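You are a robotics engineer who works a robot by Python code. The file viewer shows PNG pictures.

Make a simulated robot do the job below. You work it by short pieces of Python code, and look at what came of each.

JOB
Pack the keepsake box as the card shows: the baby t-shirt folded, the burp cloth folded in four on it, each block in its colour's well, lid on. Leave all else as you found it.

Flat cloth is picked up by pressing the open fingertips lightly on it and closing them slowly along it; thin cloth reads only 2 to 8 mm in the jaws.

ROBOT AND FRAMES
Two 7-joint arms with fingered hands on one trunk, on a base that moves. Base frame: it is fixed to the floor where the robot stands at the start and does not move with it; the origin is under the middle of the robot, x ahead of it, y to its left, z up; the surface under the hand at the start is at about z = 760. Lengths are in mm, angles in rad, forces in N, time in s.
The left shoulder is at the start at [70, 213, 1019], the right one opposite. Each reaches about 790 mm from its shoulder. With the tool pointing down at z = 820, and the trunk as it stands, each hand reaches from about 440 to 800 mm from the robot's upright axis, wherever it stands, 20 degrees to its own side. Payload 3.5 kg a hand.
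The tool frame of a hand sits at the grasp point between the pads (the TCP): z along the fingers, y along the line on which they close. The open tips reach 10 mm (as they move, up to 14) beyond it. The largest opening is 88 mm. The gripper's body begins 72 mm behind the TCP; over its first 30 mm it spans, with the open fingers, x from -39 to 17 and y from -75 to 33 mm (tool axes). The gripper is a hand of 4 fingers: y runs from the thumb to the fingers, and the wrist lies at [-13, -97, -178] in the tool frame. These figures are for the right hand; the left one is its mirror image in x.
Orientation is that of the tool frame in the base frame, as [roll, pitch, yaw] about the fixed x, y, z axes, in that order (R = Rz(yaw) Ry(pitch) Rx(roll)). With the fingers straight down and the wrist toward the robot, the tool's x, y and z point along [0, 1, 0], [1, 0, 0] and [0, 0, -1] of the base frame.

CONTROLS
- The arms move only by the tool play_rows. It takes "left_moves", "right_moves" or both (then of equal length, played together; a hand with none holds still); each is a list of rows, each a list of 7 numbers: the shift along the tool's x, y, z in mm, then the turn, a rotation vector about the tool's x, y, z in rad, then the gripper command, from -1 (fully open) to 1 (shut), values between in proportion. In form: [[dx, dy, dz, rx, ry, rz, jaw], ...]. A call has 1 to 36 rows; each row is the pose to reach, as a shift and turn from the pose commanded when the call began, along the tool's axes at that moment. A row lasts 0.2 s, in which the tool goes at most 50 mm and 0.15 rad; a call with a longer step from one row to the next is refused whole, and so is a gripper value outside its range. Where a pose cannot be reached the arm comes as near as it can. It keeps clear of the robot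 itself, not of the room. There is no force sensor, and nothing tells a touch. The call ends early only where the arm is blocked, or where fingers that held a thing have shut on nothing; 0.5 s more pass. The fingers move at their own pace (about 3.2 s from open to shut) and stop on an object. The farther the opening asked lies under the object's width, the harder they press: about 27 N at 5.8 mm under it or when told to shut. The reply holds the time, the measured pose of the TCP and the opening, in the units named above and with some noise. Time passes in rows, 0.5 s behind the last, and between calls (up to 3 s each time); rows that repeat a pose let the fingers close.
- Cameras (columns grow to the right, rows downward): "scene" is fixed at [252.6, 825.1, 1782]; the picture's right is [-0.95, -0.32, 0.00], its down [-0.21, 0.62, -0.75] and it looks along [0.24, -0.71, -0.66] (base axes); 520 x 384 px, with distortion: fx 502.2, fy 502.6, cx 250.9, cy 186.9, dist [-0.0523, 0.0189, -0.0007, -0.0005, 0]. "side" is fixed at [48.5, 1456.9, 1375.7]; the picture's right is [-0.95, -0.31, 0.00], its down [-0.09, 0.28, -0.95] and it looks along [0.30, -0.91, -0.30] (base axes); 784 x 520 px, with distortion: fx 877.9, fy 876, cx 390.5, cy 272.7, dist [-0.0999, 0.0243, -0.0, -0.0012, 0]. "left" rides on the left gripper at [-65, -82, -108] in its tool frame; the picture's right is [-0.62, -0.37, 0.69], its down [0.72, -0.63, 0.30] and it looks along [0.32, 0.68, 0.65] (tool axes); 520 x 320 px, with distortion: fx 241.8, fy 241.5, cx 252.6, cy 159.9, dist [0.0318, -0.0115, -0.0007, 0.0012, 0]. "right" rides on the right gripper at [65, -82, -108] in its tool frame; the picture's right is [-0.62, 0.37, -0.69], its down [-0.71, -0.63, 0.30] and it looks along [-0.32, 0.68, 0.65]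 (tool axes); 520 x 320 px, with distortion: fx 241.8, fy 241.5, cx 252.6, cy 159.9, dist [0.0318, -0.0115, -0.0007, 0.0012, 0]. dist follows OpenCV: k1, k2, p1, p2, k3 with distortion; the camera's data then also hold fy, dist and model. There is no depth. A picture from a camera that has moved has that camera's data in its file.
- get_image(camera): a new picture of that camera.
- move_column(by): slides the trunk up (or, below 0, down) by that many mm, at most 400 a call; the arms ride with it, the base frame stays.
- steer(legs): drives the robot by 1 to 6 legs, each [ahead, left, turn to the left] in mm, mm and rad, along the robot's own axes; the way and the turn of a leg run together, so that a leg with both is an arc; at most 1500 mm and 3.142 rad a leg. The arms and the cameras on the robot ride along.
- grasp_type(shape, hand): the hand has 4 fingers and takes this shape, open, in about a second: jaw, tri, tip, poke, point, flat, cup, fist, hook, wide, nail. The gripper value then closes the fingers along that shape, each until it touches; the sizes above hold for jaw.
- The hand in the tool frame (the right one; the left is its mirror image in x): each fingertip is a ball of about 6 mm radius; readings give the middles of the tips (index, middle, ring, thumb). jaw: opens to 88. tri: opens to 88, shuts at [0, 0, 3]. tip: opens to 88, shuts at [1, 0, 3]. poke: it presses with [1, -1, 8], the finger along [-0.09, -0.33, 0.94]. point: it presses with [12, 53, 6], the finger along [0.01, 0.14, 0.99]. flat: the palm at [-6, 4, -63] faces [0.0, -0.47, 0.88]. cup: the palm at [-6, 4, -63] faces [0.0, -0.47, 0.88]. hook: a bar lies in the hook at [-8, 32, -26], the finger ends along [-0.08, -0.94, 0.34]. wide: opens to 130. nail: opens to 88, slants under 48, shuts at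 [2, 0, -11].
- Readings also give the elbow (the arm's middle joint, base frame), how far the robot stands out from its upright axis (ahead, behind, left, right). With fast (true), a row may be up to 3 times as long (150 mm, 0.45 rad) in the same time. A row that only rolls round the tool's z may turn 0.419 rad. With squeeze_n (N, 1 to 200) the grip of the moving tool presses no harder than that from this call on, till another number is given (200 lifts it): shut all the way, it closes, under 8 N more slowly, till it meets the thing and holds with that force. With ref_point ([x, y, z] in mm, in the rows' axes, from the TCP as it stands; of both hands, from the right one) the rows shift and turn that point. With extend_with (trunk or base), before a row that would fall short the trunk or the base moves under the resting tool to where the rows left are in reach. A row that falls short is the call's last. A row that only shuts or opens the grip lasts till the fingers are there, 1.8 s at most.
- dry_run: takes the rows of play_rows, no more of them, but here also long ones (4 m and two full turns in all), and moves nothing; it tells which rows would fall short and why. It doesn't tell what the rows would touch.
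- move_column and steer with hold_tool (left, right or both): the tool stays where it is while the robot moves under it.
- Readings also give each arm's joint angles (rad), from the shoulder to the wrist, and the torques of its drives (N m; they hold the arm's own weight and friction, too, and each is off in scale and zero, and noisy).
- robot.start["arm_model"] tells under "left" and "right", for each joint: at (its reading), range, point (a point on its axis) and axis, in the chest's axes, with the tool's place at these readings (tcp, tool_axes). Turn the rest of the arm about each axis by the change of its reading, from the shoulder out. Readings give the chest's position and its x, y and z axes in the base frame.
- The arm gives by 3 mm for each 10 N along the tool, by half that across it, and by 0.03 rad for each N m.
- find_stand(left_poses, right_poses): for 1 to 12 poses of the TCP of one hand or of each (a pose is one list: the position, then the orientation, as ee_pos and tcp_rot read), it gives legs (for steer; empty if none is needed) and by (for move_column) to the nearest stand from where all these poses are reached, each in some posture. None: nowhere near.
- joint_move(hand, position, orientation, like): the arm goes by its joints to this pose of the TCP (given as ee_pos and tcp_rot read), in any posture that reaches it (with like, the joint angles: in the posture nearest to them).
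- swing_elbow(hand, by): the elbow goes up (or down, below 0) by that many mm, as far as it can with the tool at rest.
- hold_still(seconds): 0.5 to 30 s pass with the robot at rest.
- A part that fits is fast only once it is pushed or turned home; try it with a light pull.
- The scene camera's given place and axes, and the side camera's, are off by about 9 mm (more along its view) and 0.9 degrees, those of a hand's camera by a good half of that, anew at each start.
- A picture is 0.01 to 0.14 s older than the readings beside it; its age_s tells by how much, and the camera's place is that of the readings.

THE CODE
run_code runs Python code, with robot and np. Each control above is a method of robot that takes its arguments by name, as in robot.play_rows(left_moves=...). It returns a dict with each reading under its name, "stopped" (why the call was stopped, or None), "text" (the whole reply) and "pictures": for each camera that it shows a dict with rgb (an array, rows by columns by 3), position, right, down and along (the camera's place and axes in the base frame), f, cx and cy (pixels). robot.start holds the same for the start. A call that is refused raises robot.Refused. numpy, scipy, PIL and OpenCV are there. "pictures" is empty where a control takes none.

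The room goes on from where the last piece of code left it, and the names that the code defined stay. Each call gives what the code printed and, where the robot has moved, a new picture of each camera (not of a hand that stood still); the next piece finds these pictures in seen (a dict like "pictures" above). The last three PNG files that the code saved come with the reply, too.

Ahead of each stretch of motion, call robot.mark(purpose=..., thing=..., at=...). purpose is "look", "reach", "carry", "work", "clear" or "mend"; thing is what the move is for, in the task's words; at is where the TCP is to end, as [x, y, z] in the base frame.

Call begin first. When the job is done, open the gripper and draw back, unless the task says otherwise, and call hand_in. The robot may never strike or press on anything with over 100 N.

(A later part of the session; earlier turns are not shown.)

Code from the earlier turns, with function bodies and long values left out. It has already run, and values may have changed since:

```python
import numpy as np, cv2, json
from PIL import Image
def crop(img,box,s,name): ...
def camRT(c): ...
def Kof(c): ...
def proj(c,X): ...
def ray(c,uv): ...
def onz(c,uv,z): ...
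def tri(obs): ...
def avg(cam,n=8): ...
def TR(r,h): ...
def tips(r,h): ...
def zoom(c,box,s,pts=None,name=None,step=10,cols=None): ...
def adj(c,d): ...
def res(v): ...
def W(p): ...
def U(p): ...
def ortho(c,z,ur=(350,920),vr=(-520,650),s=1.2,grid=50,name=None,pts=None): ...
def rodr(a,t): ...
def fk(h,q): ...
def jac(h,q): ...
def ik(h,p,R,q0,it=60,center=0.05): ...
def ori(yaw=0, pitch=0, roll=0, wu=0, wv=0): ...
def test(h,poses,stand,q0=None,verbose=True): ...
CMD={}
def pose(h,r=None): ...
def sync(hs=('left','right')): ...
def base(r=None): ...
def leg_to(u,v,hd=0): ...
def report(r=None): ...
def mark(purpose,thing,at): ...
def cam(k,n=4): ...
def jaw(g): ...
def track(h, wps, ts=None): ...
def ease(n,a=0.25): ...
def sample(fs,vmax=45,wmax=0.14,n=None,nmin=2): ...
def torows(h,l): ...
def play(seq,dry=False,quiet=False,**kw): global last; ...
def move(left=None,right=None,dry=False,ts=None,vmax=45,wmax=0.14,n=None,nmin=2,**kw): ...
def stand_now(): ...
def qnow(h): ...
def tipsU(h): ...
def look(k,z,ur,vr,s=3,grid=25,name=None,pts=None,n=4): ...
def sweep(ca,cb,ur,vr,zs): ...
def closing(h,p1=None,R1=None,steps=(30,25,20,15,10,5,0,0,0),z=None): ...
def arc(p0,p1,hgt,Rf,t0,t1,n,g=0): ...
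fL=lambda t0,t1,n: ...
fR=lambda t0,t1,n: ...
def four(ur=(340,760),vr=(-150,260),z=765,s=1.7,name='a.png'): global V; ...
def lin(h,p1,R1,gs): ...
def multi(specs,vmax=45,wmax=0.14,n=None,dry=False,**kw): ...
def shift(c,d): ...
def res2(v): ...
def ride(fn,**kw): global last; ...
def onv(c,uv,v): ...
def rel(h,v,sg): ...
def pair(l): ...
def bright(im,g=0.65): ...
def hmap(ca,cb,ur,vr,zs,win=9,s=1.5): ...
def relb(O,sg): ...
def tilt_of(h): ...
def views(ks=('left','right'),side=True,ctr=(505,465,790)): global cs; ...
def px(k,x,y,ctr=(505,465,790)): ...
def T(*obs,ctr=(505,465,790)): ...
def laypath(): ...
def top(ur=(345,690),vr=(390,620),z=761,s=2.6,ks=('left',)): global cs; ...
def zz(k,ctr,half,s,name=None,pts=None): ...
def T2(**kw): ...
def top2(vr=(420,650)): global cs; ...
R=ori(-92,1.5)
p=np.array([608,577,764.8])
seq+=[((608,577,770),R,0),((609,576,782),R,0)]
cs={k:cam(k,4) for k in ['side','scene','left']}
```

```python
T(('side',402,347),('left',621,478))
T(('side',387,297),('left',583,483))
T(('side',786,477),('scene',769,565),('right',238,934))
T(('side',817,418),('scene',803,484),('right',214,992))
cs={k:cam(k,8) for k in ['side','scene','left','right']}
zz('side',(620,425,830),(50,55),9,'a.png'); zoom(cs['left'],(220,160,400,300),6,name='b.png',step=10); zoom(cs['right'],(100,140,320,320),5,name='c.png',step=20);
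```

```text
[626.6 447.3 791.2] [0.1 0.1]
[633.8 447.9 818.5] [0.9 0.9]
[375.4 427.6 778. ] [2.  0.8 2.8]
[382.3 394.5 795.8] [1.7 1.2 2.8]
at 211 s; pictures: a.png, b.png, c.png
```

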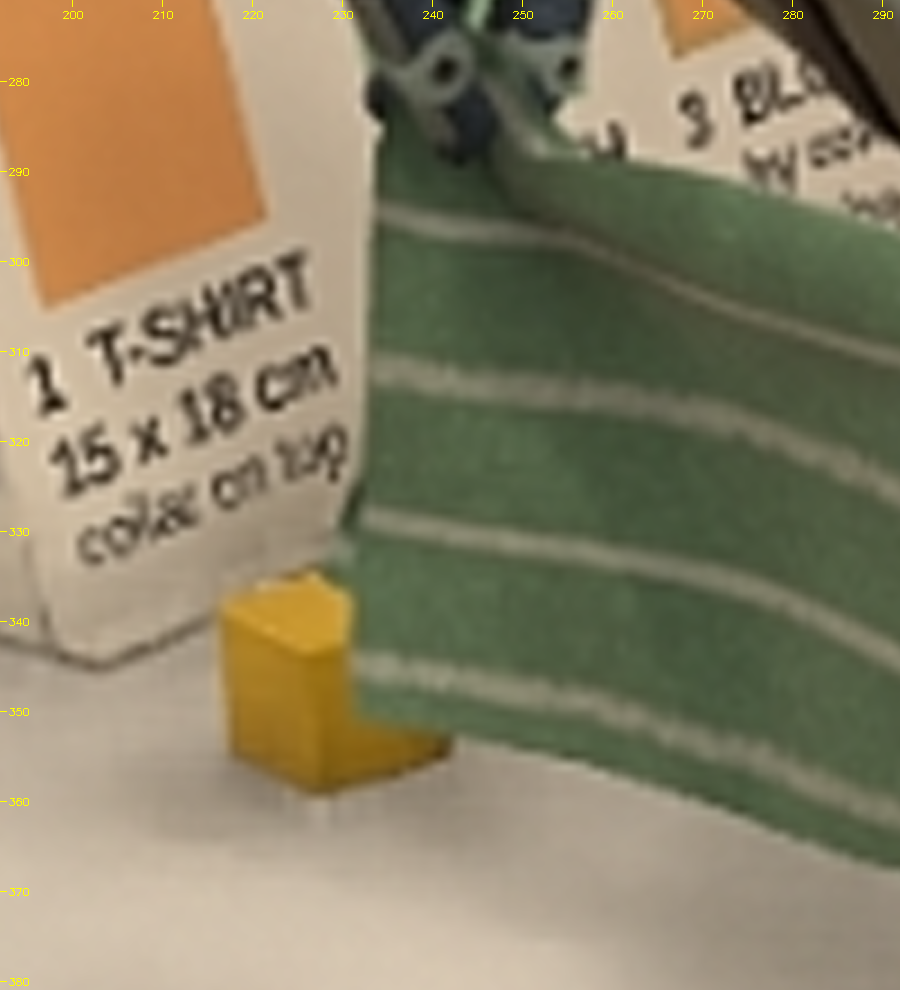

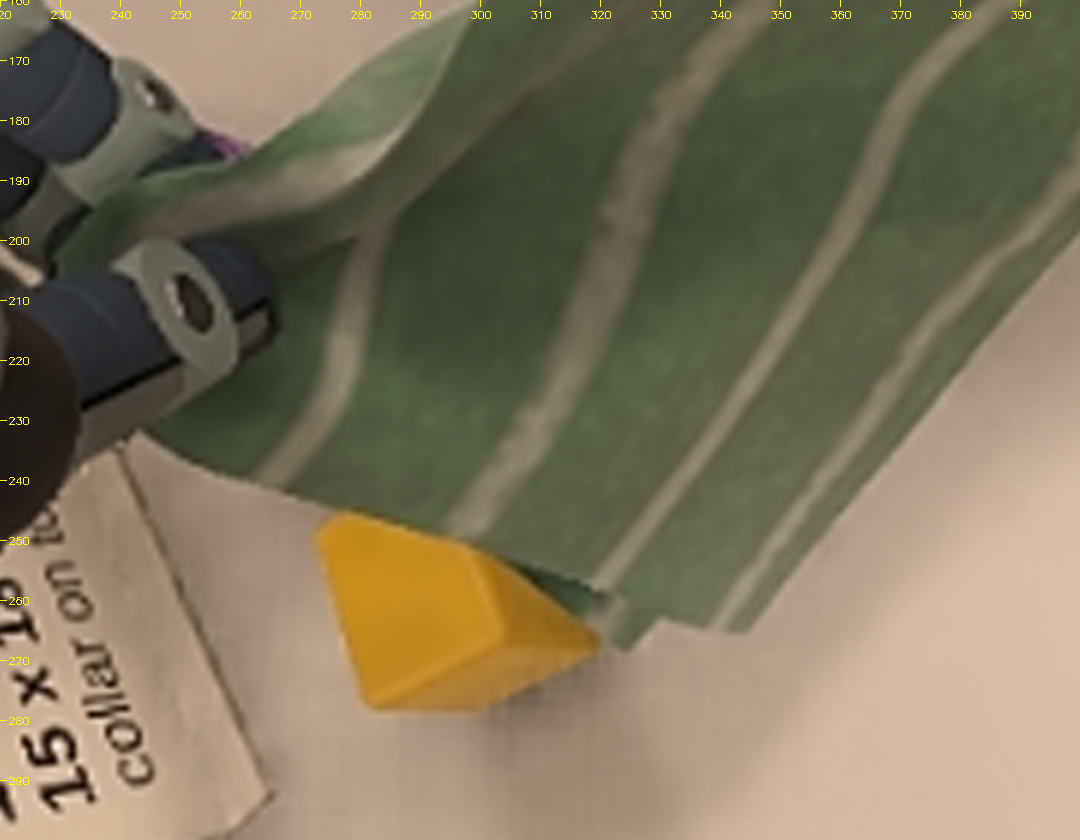

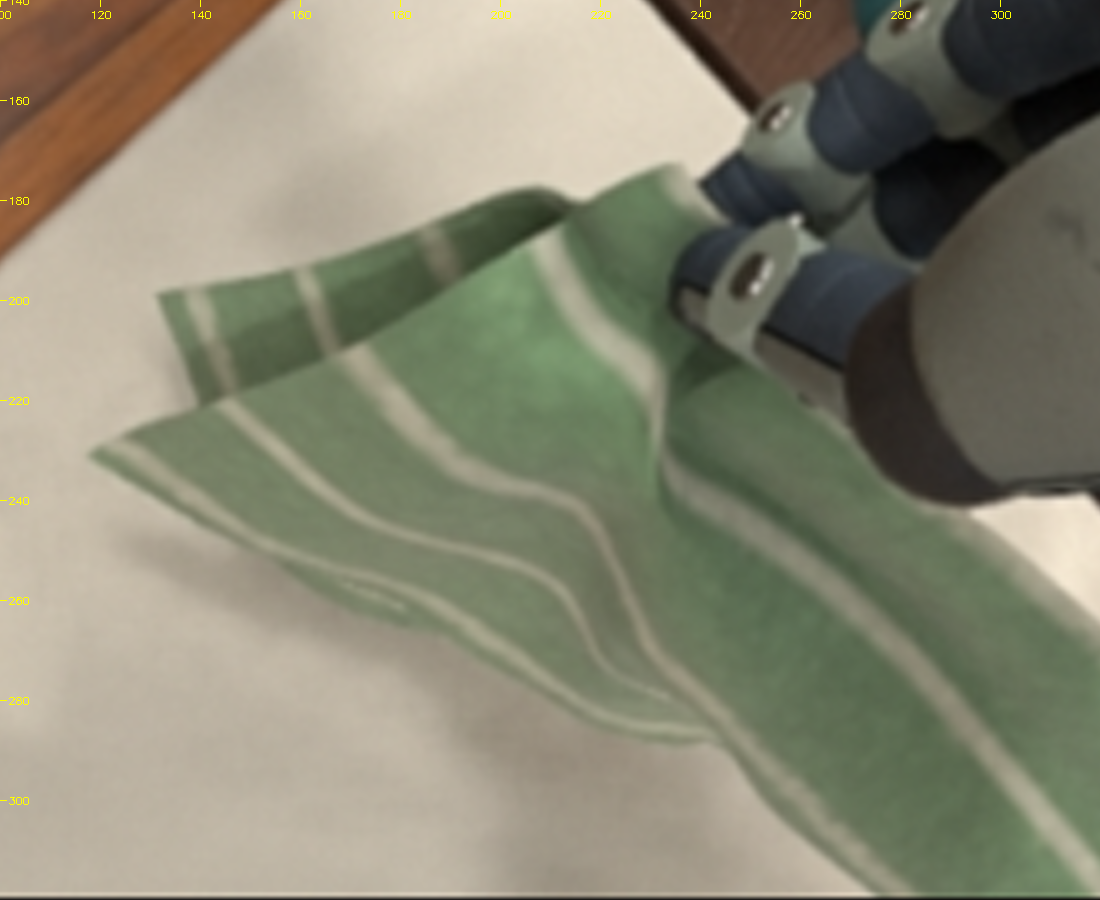

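```python
vs=[(424,892),(437,874),(455,856),(477,837),(498,816),(515,797)]
L=[];Rr=[]
for i,(v,z) in enumerate(vs):
    t=(i+1)/8
    L.append((np.array([614+min(i,3)*1.0,v+2,z+2]),ori(-90,1.3+12*t),0))
    Rr.append((np.array([407.5-min(i,2)*0.5,v-2,z+1]),ori(89,1.3-16*t),0))
mark('work','burp cloth',(406,535,776))
play({'left':L,'right':Rr})
top2((380,610))
```

```text
rows 6
t 212.7 stopped None base [  3.02  455.663   0.003] chest z 1019.8
left [616.9 518.  799. ] meas-cmd [-0.1  1.  -0. ] rot 0.002 gap 3.5 
   q [ 1.78  0.26  0.64  0.88 -0.27 -1.   -1.42] tau [17.62, -1.61, 3.7, -3.33, -0.91, 0.24, -0.01] 
   tips [[-5.6, 7.1, 3.8], [9.1, 6.0, 2.5], [22.9, 2.7, 0.3], [-2.3, -2.7, -0.1]]
right [406.  513.7 797.9] meas-cmd [-0.5  0.7 -0.1] rot 0.003 gap 1.8 
   q [ 2.05  0.17  1.08  1.84  0.58 -0.28 -1.34] tau [13.55, 1.76, 6.11, -1.76, -0.69, -0.02, 0.03] 
   tips [[4.8, 10.9, 4.3], [-9.1, 3.4, 1.3], [-23.1, 1.9, -0.3], [3.2, 2.0, -0.2]]
at 214 s; pictures: scene, right, left, side, c.png, a.png, b.png
```

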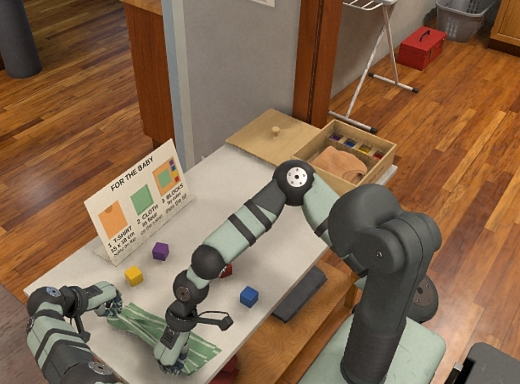

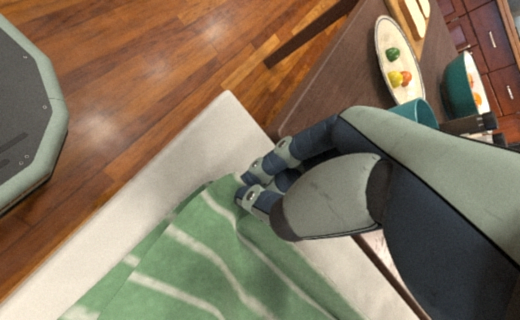

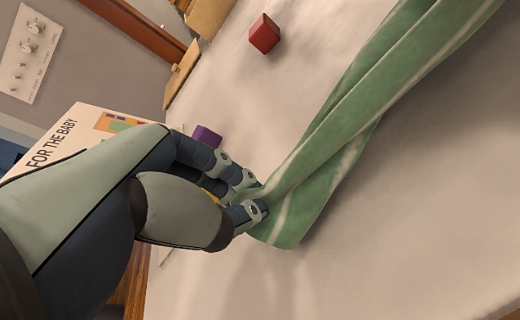

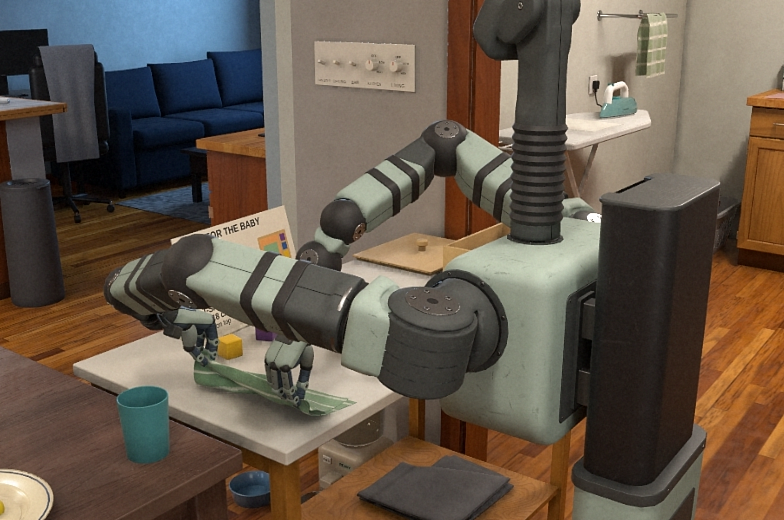

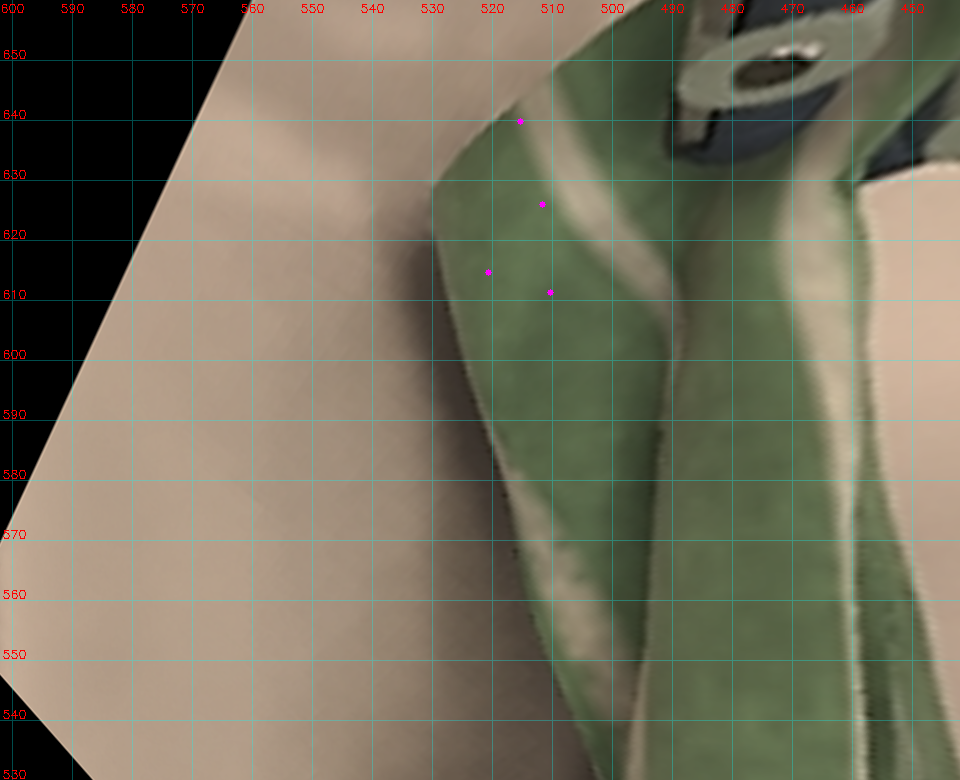

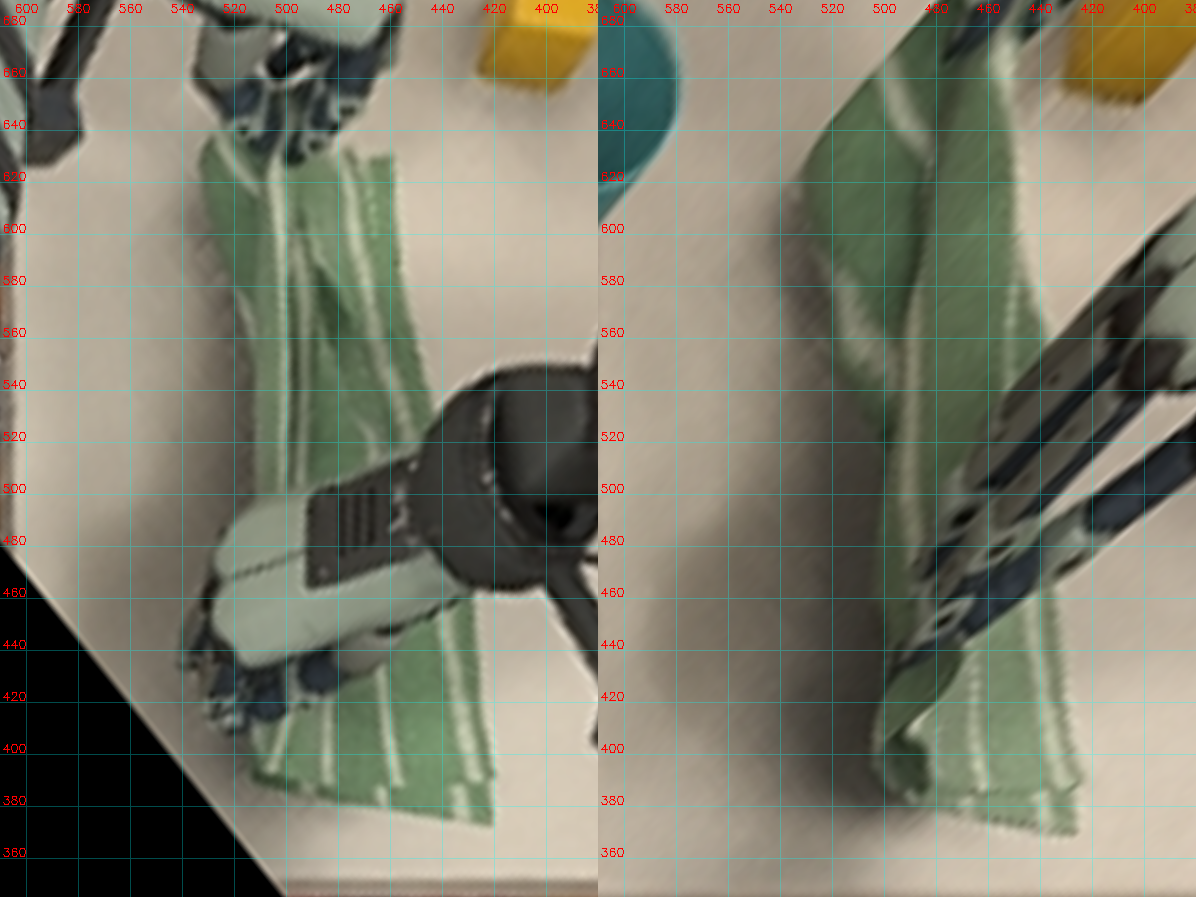

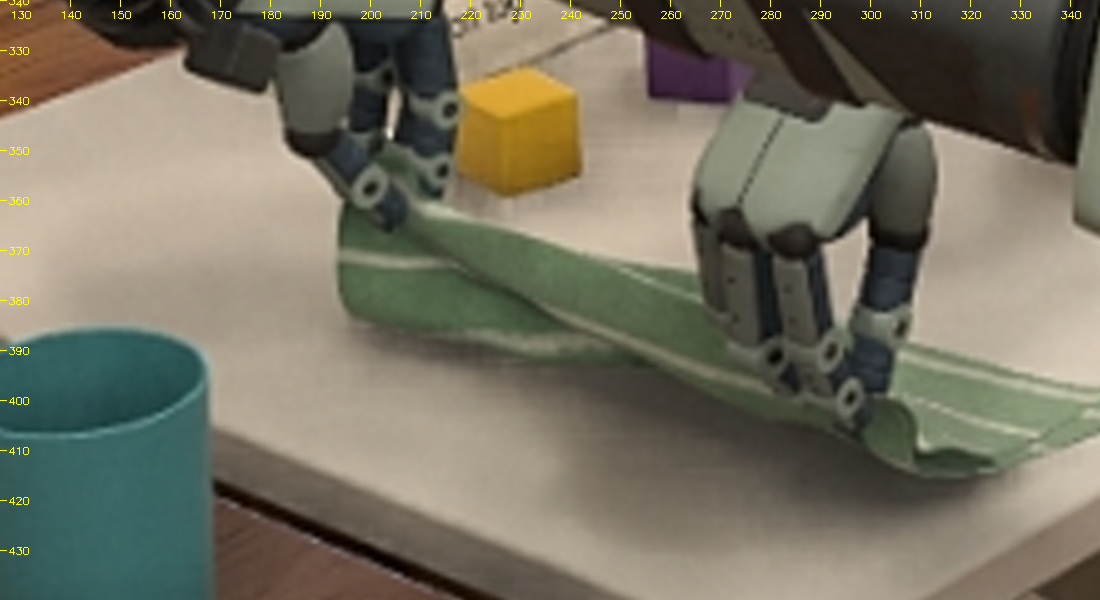

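```python
L=[((616,537,789),ori(-87,10),0),((615,553,780),ori(-84,10),0),((614,565,775),ori(-82,10),0)]
Rr=[((406.5,523,788),ori(91,-12),0),((406.5,530,780),ori(93,-13),0),((406.5,534,775),ori(95,-14),0)]
play({'left':L,'right':Rr})
top2((380,610))
```

```text
rows 3
t 215.2 stopped None base [  3.02  455.663   0.003] chest z 1020.2
left [612.9 566.2 775.5] meas-cmd [-1.1  1.2  0.5] rot 0.004 gap 3.5 
   q [ 1.82  0.4   0.64  1.06 -0.15 -0.85 -1.51] tau [16.89, -1.93, 4.26, -3.16, -1.02, 0.11, -0.03] 
   tips [[-5.6, 7.1, 3.8], [9.1, 6.0, 2.5], [22.9, 2.7, 0.3], [-2.3, -2.7, -0.1]]
right [406.1 533.6 773.8] meas-cmd [-0.4 -0.4 -1.2] rot 0.005 gap 1.8 
   q [ 2.01  0.04  1.04  1.72  0.58 -0.33 -1.41] tau [13.83, 2.08, 5.64, -2.05, -0.69, -0.04, 0.01] 
   tips [[4.8, 10.9, 4.3], [-9.1, 3.4, 1.3], [-23.1, 1.9, -0.3], [3.2, 2.0, -0.2]]
at 217 s; pictures: scene, right, left, side, c.png, a.png, b.png
```

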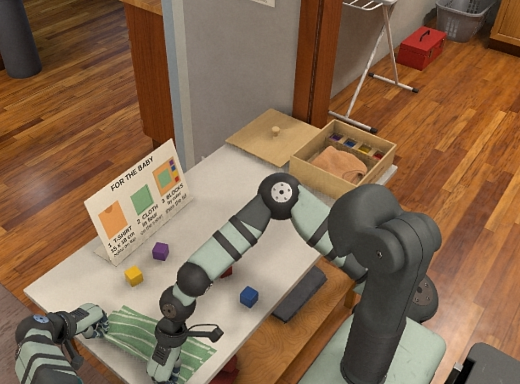

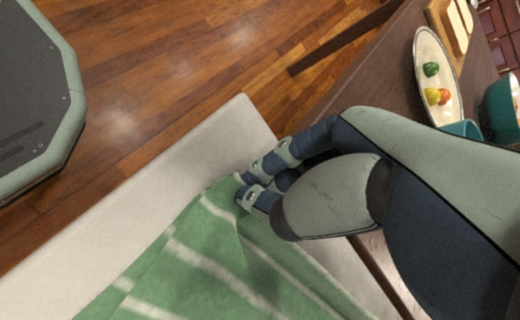

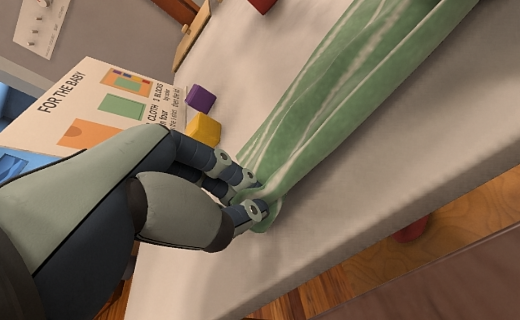

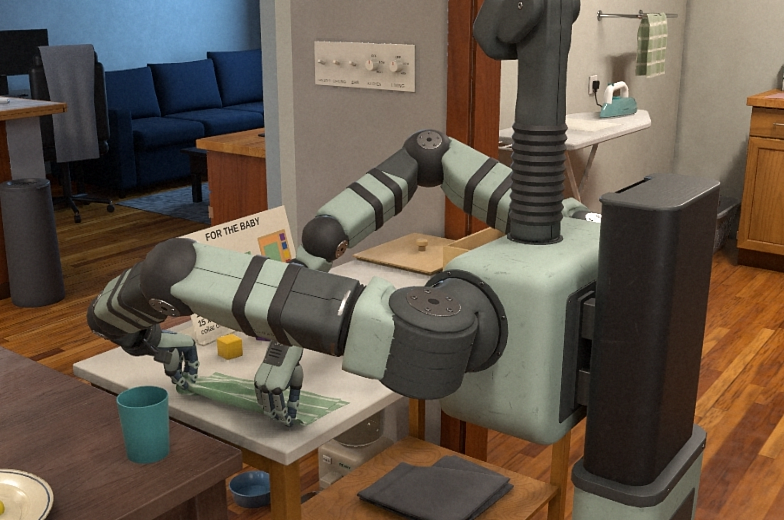

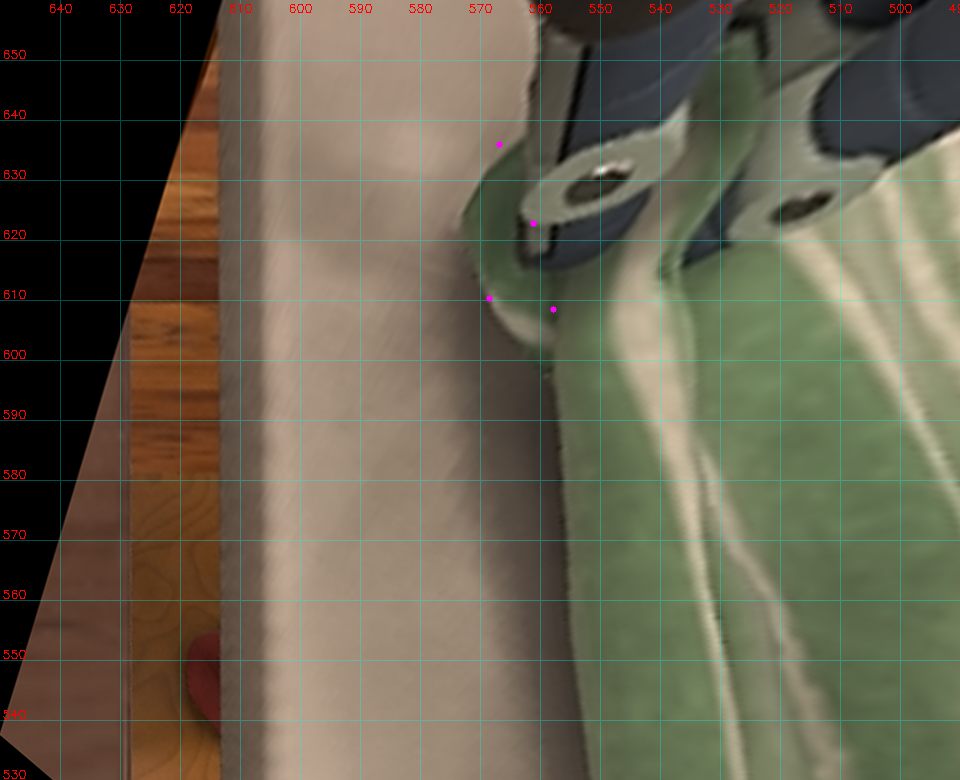

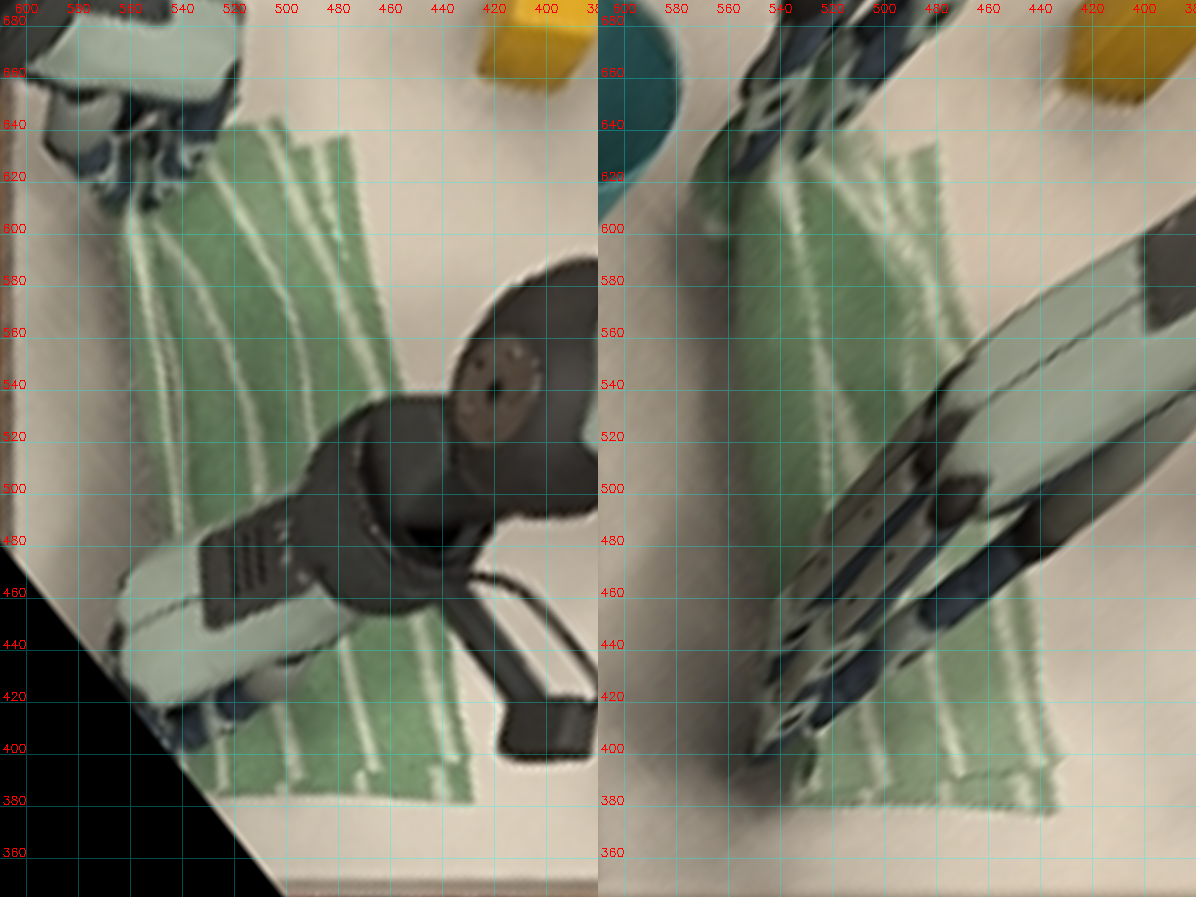

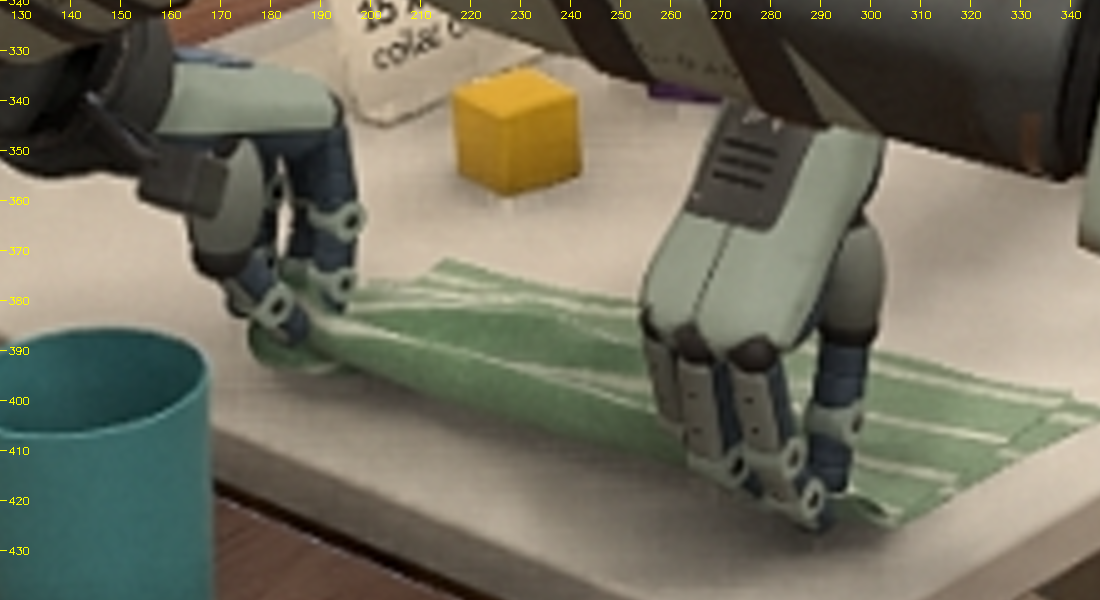

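```python
def pair(c,hd,sep,yaw,roll,pitch=3,z=None):
    c=np.array(c,float); n=np.array([-np.sin(np.radians(hd)),np.cos(np.radians(hd)),0])
    return {'left':(c+n*sep/2,ori(hd-yaw,pitch,-roll)),'right':(c-n*sep/2,ori(hd+yaw,pitch,roll))}
P=pair((510,500,800),10,76,16,12)
for h in P:
    p,R=P[h]; print(h,R.round(2), 'cam',(p+R@np.array([65*(1 if h=='right' else -1),-82,-108])).round())
    test(h,[P[h]],stand_now(),qnow(h))
for sep,yaw,roll in [(76,16,12),(80,20,6),(70,15,15),(84,24,3),(66,12,18)]:
    P=pair((510,500,800),10,sep,yaw,roll)
    seq={h:[(CMD[h][0]+[0,0,60],CMD[h][1],30),(P[h][0]+[0,(40 if h=='left' else -40),30],P[h][1],30),(P[h][0],P[h][1],30)] for h in P}
    print(sep,yaw,roll); play(seq,dry=True)
```

```text
left [[ 0.11  0.99  0.03]
 [ 0.97 -0.1  -0.21]
 [-0.21  0.05 -0.98]] cam [411. 506. 915.]
left [503. 537. 800.] err 0.0 0.000 q [ 2.15  0.49  0.81  2.06  0.61  0.4  -0.19] marg 0.45 j4 elbow [ 304.  790. 1152.]
right [[-0.44  0.9  -0.05]
 [ 0.87  0.44  0.21]
 [ 0.21  0.05 -0.98]] cam [419. 461. 915.]
right [517. 463. 800.] err 0.0 0.000 q [ 1.92  0.42  1.09  1.83  0.6   0.23 -0.59] marg 0.69 j4 elbow [ 335.  146. 1104.]
76 16 12
every row is in reach
left fingertips at the last pose, as now bent (base frame): [[652.0, 340.0, 799.0], [657.0, 354.0, 797.0], [659.0, 369.0, 796.0], [645.0, 349.0, 801.0]]
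right fingertips at the last pose, as now bent (base frame): [[647.0, 281.0, 797.0], [642.0, 266.0, 796.0], [642.0, 251.0, 795.0], [638.0, 276.0, 800.0]]
80 20 6
every row is in reach
left fingertips at the last pose, as now bent (base frame): [[652.0, 342.0, 798.0], [658.0, 356.0, 798.0], [661.0, 370.0, 798.0], [645.0, 351.0, 800.0]]
right fingertips at the last pose, as now bent (base frame): [[647.0, 279.0, 797.0], [642.0, 264.0, 797.0], [643.0, 249.0, 797.0], [637.0, 275.0, 800.0]]
70 15 15
every row is in reach
left fingertips at the last pose, as now bent (base frame): [[651.0, 337.0, 799.0], [657.0, 351.0, 796.0], [659.0, 366.0, 794.0], [644.0, 346.0, 801.0]]
right fingertips at the last pose, as now bent (base frame): [[648.0, 283.0, 797.0], [643.0, 269.0, 795.0], [642.0, 255.0, 794.0], [638.0, 279.0, 800.0]]
84 24 3
every row is in reach
left fingertips at the last pose, as now bent (base frame): [[651.0, 344.0, 798.0], [659.0, 357.0, 798.0], [663.0, 371.0, 799.0], [645.0, 353.0, 800.0]]
right fingertips at the last pose, as now bent (base frame): [[646.0, 277.0, 796.0], [643.0, 262.0, 797.0], [644.0, 248.0, 798.0], [637.0, 273.0, 800.0]]
66 12 18
every row is in reach
left fingertips at the last pose, as now bent (base frame): [[652.0, 336.0, 800.0], [656.0, 349.0, 796.0], [657.0, 364.0, 793.0], [644.0, 343.0, 801.0]]
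right fingertips at the last pose, as now bent (base frame): [[648.0, 285.0, 798.0], [642.0, 271.0, 795.0], [641.0, 257.0, 792.0], [638.0, 281.0, 800.0]]
at 217 s; pictures: scene, side
```

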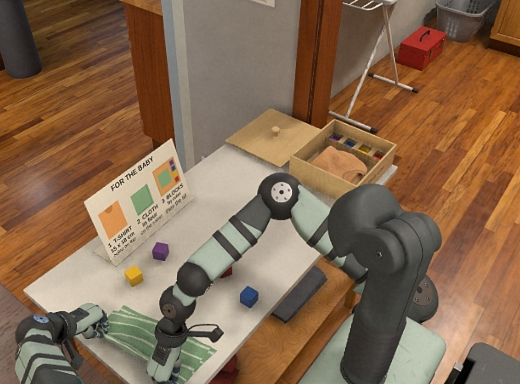

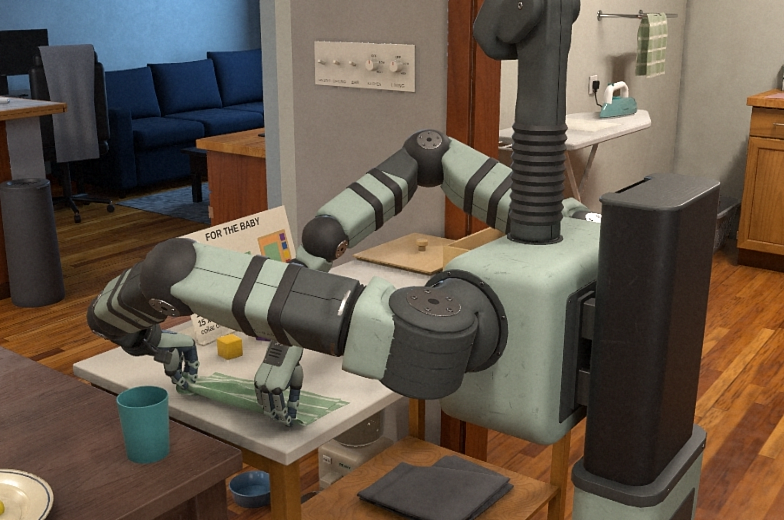

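```python
mark('clear','burp cloth',(430,500,840))
L=[((614,565,775.5),ori(-82,9),10),((614,565,776),ori(-82,8),20),((614,565,778),ori(-82,7),27),((613,566,792),ori(-80,6),30),((608,568,815),ori(-73,5,-1),30),((598,572,840),ori(-66,4,-2),30)]
Rr=[((406.5,534,775.5),ori(95,-12),10),((406.5,534,777),ori(95,-10),20),((406.5,534,779),ori(95,-8),27),((407,532,793),ori(93,-6),30),((411,520,817),ori(87,-3,1),30),((420,497,842),ori(80,0,2),30)]
play({'left':L,'right':Rr})
cs={k:cam(k,6) for k in ['side','scene','left','right']}
a=ortho(cs['scene'],761,(345,690),(380,610),2.6,20); b=ortho(cs['side'],761,(345,690),(380,610),2.6,20)
Image.fromarray(np.hstack([a,b])).save('a.png')
a=ortho(cs['left'],759,(345,690),(380,610),2.6,20); b=ortho(cs['right'],761,(345,690),(380,610),2.6,20)
Image.fromarray(np.hstack([a,b])).save('c.png'); zz('side',(510,500,775),(110,55),5,'b.png');
```

```text
rows 6
t 219.5 stopped None base [  3.114 455.695   0.003] chest z 1020.6
left [597.  571.9 840.4] meas-cmd [-1.  -0.1  0.4] rot 0.006 gap 28.8 
   q [ 2.11  0.45  0.6   1.37  0.04 -0.63 -1.29] tau [15.46, -2.57, 4.95, -3.19, -0.99, 0.08, -0.02] 
   tips [[-5.3, 20.8, 3.2], [8.4, 21.4, 3.4], [23.0, 21.6, -0.3], [0.0, -21.9, 2.2]]
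right [419.8 496.2 841.4] meas-cmd [-0.2 -0.8 -0.6] rot 0.006 gap 28.8 
   q [ 2.06  0.4   1.13  1.95  0.52 -0.22 -1.27] tau [14.09, 0.57, 6.26, -2.07, -0.86, 0.08, -0.01] 
   tips [[6.1, 21.3, 2.8], [-9.3, 20.8, 4.2], [-23.1, 21.0, 0.9], [-1.2, -21.9, 2.6]]
at 220 s; pictures: scene, right, left, side, a.png, c.png, b.png
```

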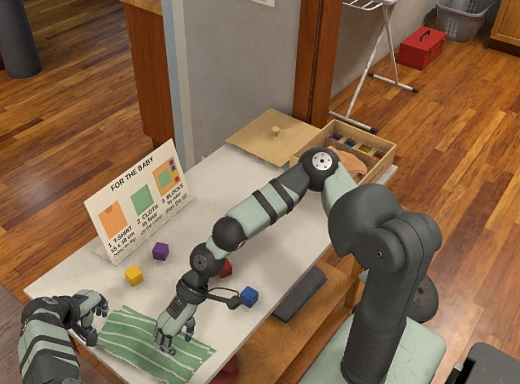

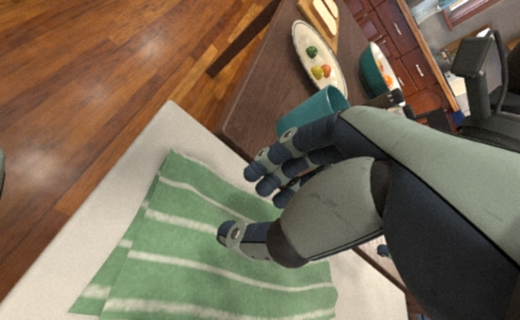

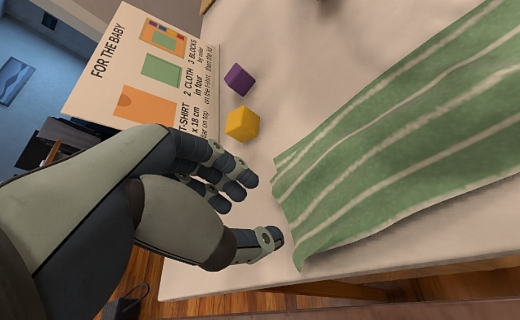

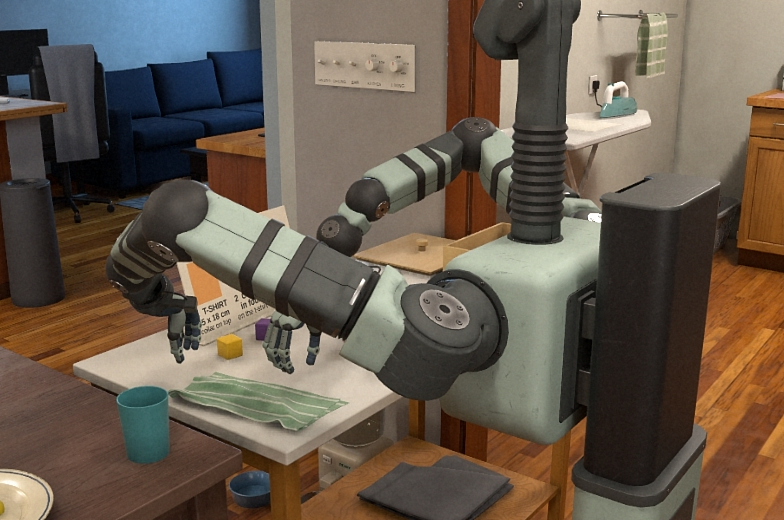

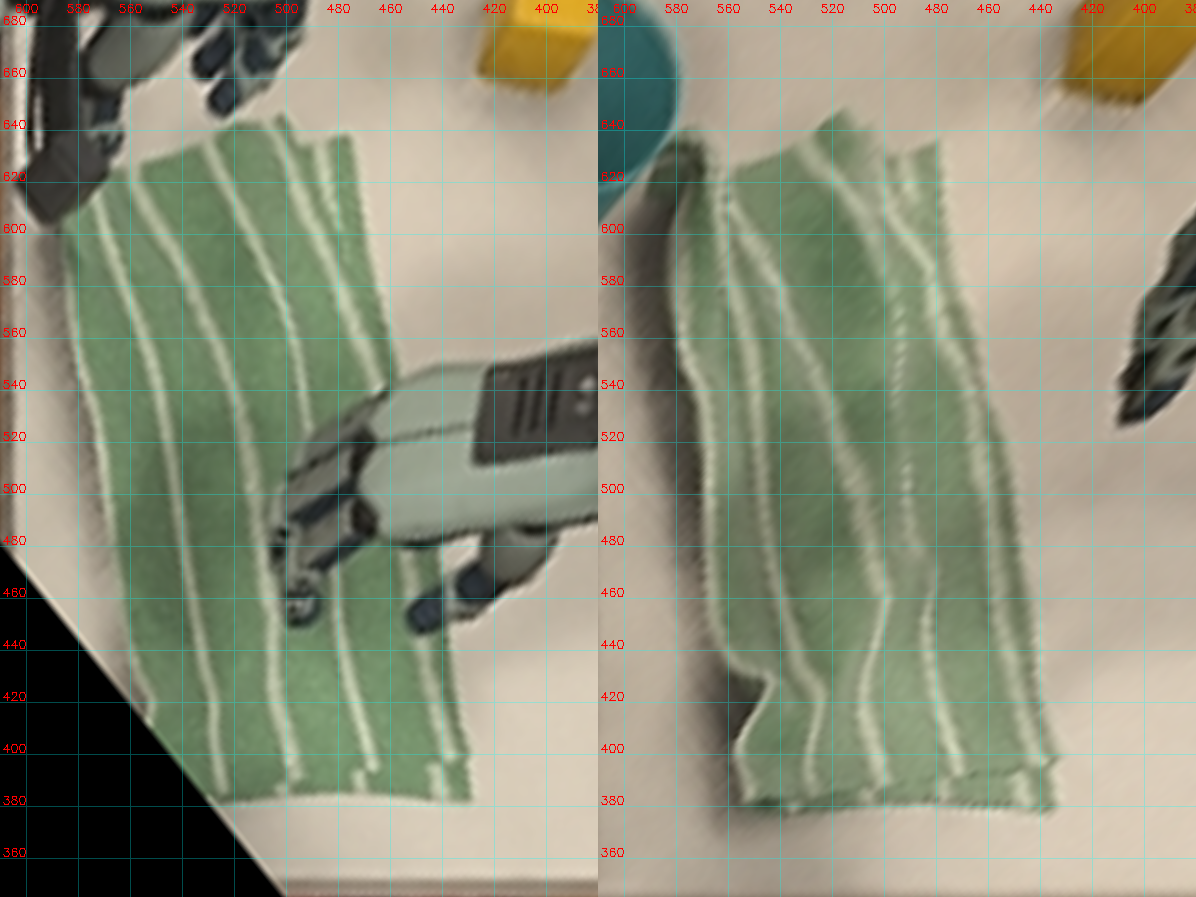

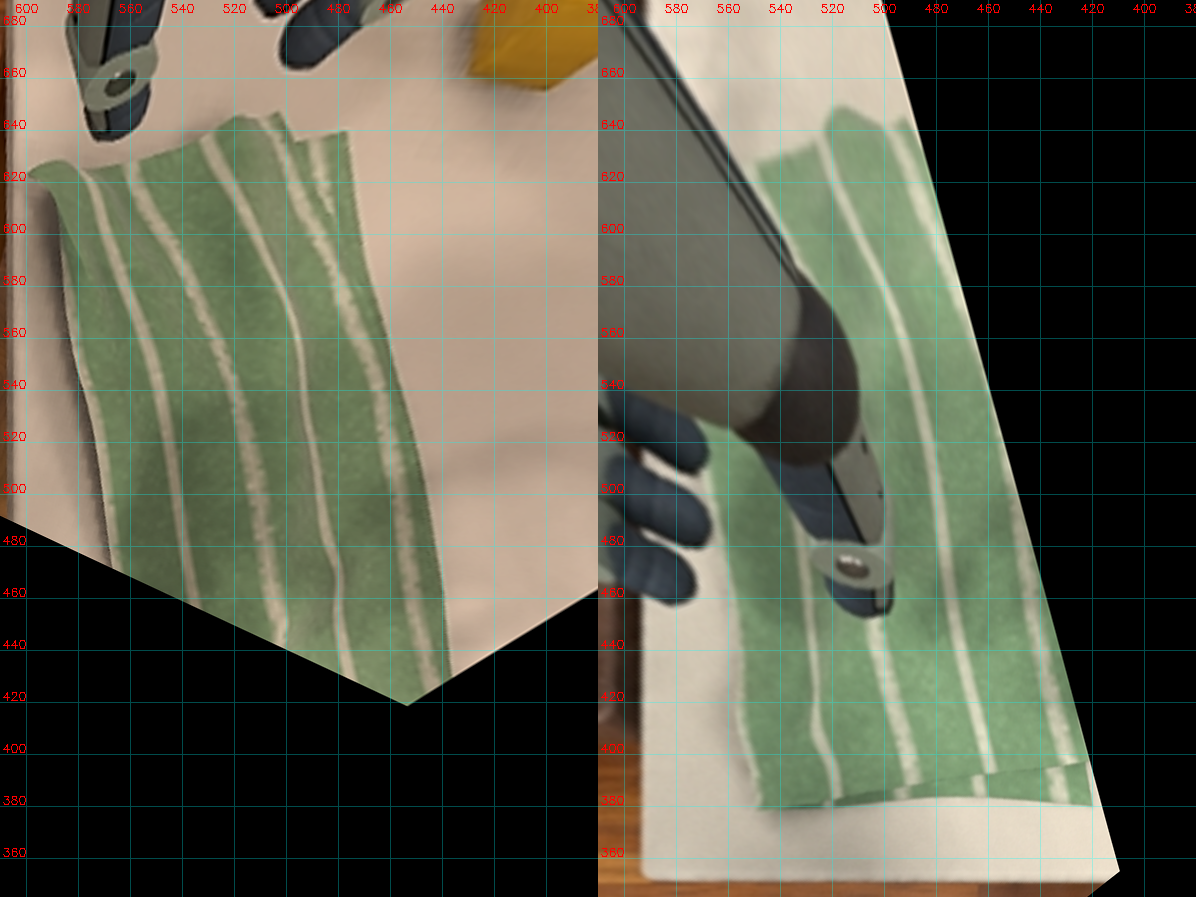

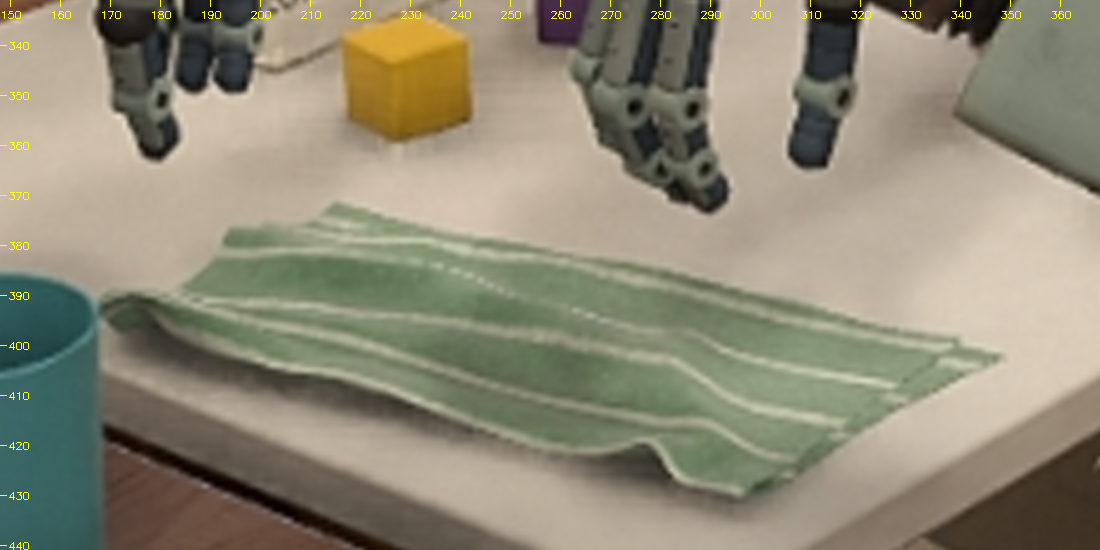

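```python
SPH=[((65,-82,-108),20),((40,-90,-140),12),((-10,-20,-87),36),((-9,35,-55),28),((-13,-97,-178),48),((-11,-60,-130),40),((0,-40,-55),18),((-9,25,-10),22)]
def spheres(h,p,R):
    m=np.array([1 if h=='right' else -1,1,1]); return [(np.array(p)+R@(np.array(c)*m),r) for c,r in SPH]
def clear2(L,Rr):
    return [round(min(np.linalg.norm(a-b)-ra-rb for a,ra in spheres('left',*l[:2]) for b,rb in spheres('right',*r[:2]))) for l,r in zip(L,Rr)]
RL2=ori(9-18,4.4,-14); RR2=ori(9+18,4.4,14)
fs={'left':track('left',[((550,575,838),ori(-38,4,-8),31),((501,549,790),RL2,32)],[0.5,1]),'right':track('right',[((470,462,838),ori(52,2,8),31),((510,464,794),RR2,32)],[0.5,1])}
seq=sample(fs,45,0.14,None)
print(len(seq['left']),clear2(seq['left'],seq['right']))
for h in seq: print(test(h,[(p,R) for p,R,g in seq[h]],stand_now(),qnow(h),verbose=False))
mark('reach','burp cloth',(510,464,794))
if min(clear2(seq['left'],seq['right']))>8:
    play(seq)
    cs={k:cam(k,6) for k in ['side','scene','left','right']}
    a=ortho(cs['left'],760,(400,690),(400,610),2.8,20,pts=[t[:2] for t in tipsU('left')]); b=ortho(cs['right'],764,(400,690),(400,610),2.8,20,pts=[t[:2] for t in tipsU('right')])
    Image.fromarray(np.hstack([a,b])).save('c.png')
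    a=ortho(cs['scene'],761,(345,690),(380,610),2.6,20); b=ortho(cs['side'],761,(345,690),(380,610),2.6,20)
    Image.fromarray(np.hstack([a,b])).save('a.png')
    print(np.round(tipsU('left'),1),np.round(tipsU('right'),1))
```

```text
10 [79, 75, 76, 76, 66, 59, 54, 52, 40, 32]
0.43543280009770235
0.60327288265167
rows 10
t 222.6 stopped None base [  3.02  455.663   0.003] chest z 1020.8
left [500.8 549.4 790. ] meas-cmd [-0.2  0.4  0. ] rot 0.005 gap 31.1 
   q [ 2.2   0.54  0.66  2.13  0.4   0.44 -0.3 ] tau [12.1, -1.98, 4.76, -1.67, -0.88, 0.33, -0.07] 
   tips [[-4.9, 21.5, 2.9], [8.7, 21.9, 2.7], [23.0, 22.2, -0.7], [-0.2, -22.3, 2.8]]
right [509.9 463.9 793.3] meas-cmd [-0.1 -0.1 -0.7] rot 0.006 gap 30.8 
   q [ 1.89  0.48  1.1   1.9   0.56  0.3  -0.62] tau [14.42, -0.61, 6.72, -1.4, -0.99, 0.42, 0.02] 
   tips [[6.1, 21.3, 2.8], [-9.3, 20.8, 4.2], [-22.9, 21.7, 0.4], [-0.1, -23.7, 2.6]]
[[521.3 540.7 790.1]
 [524.  553.6 787. ]
 [526.6 568.1 786.8]
 [478.9 552.  785.6]] [[525.9 479.4 793.8]
 [532.5 466.4 788.7]
 [539.6 454.2 789.2]
 [488.8 453.7 788.8]]
at 223 s; pictures: scene, right, left, side, c.png, a.png
```

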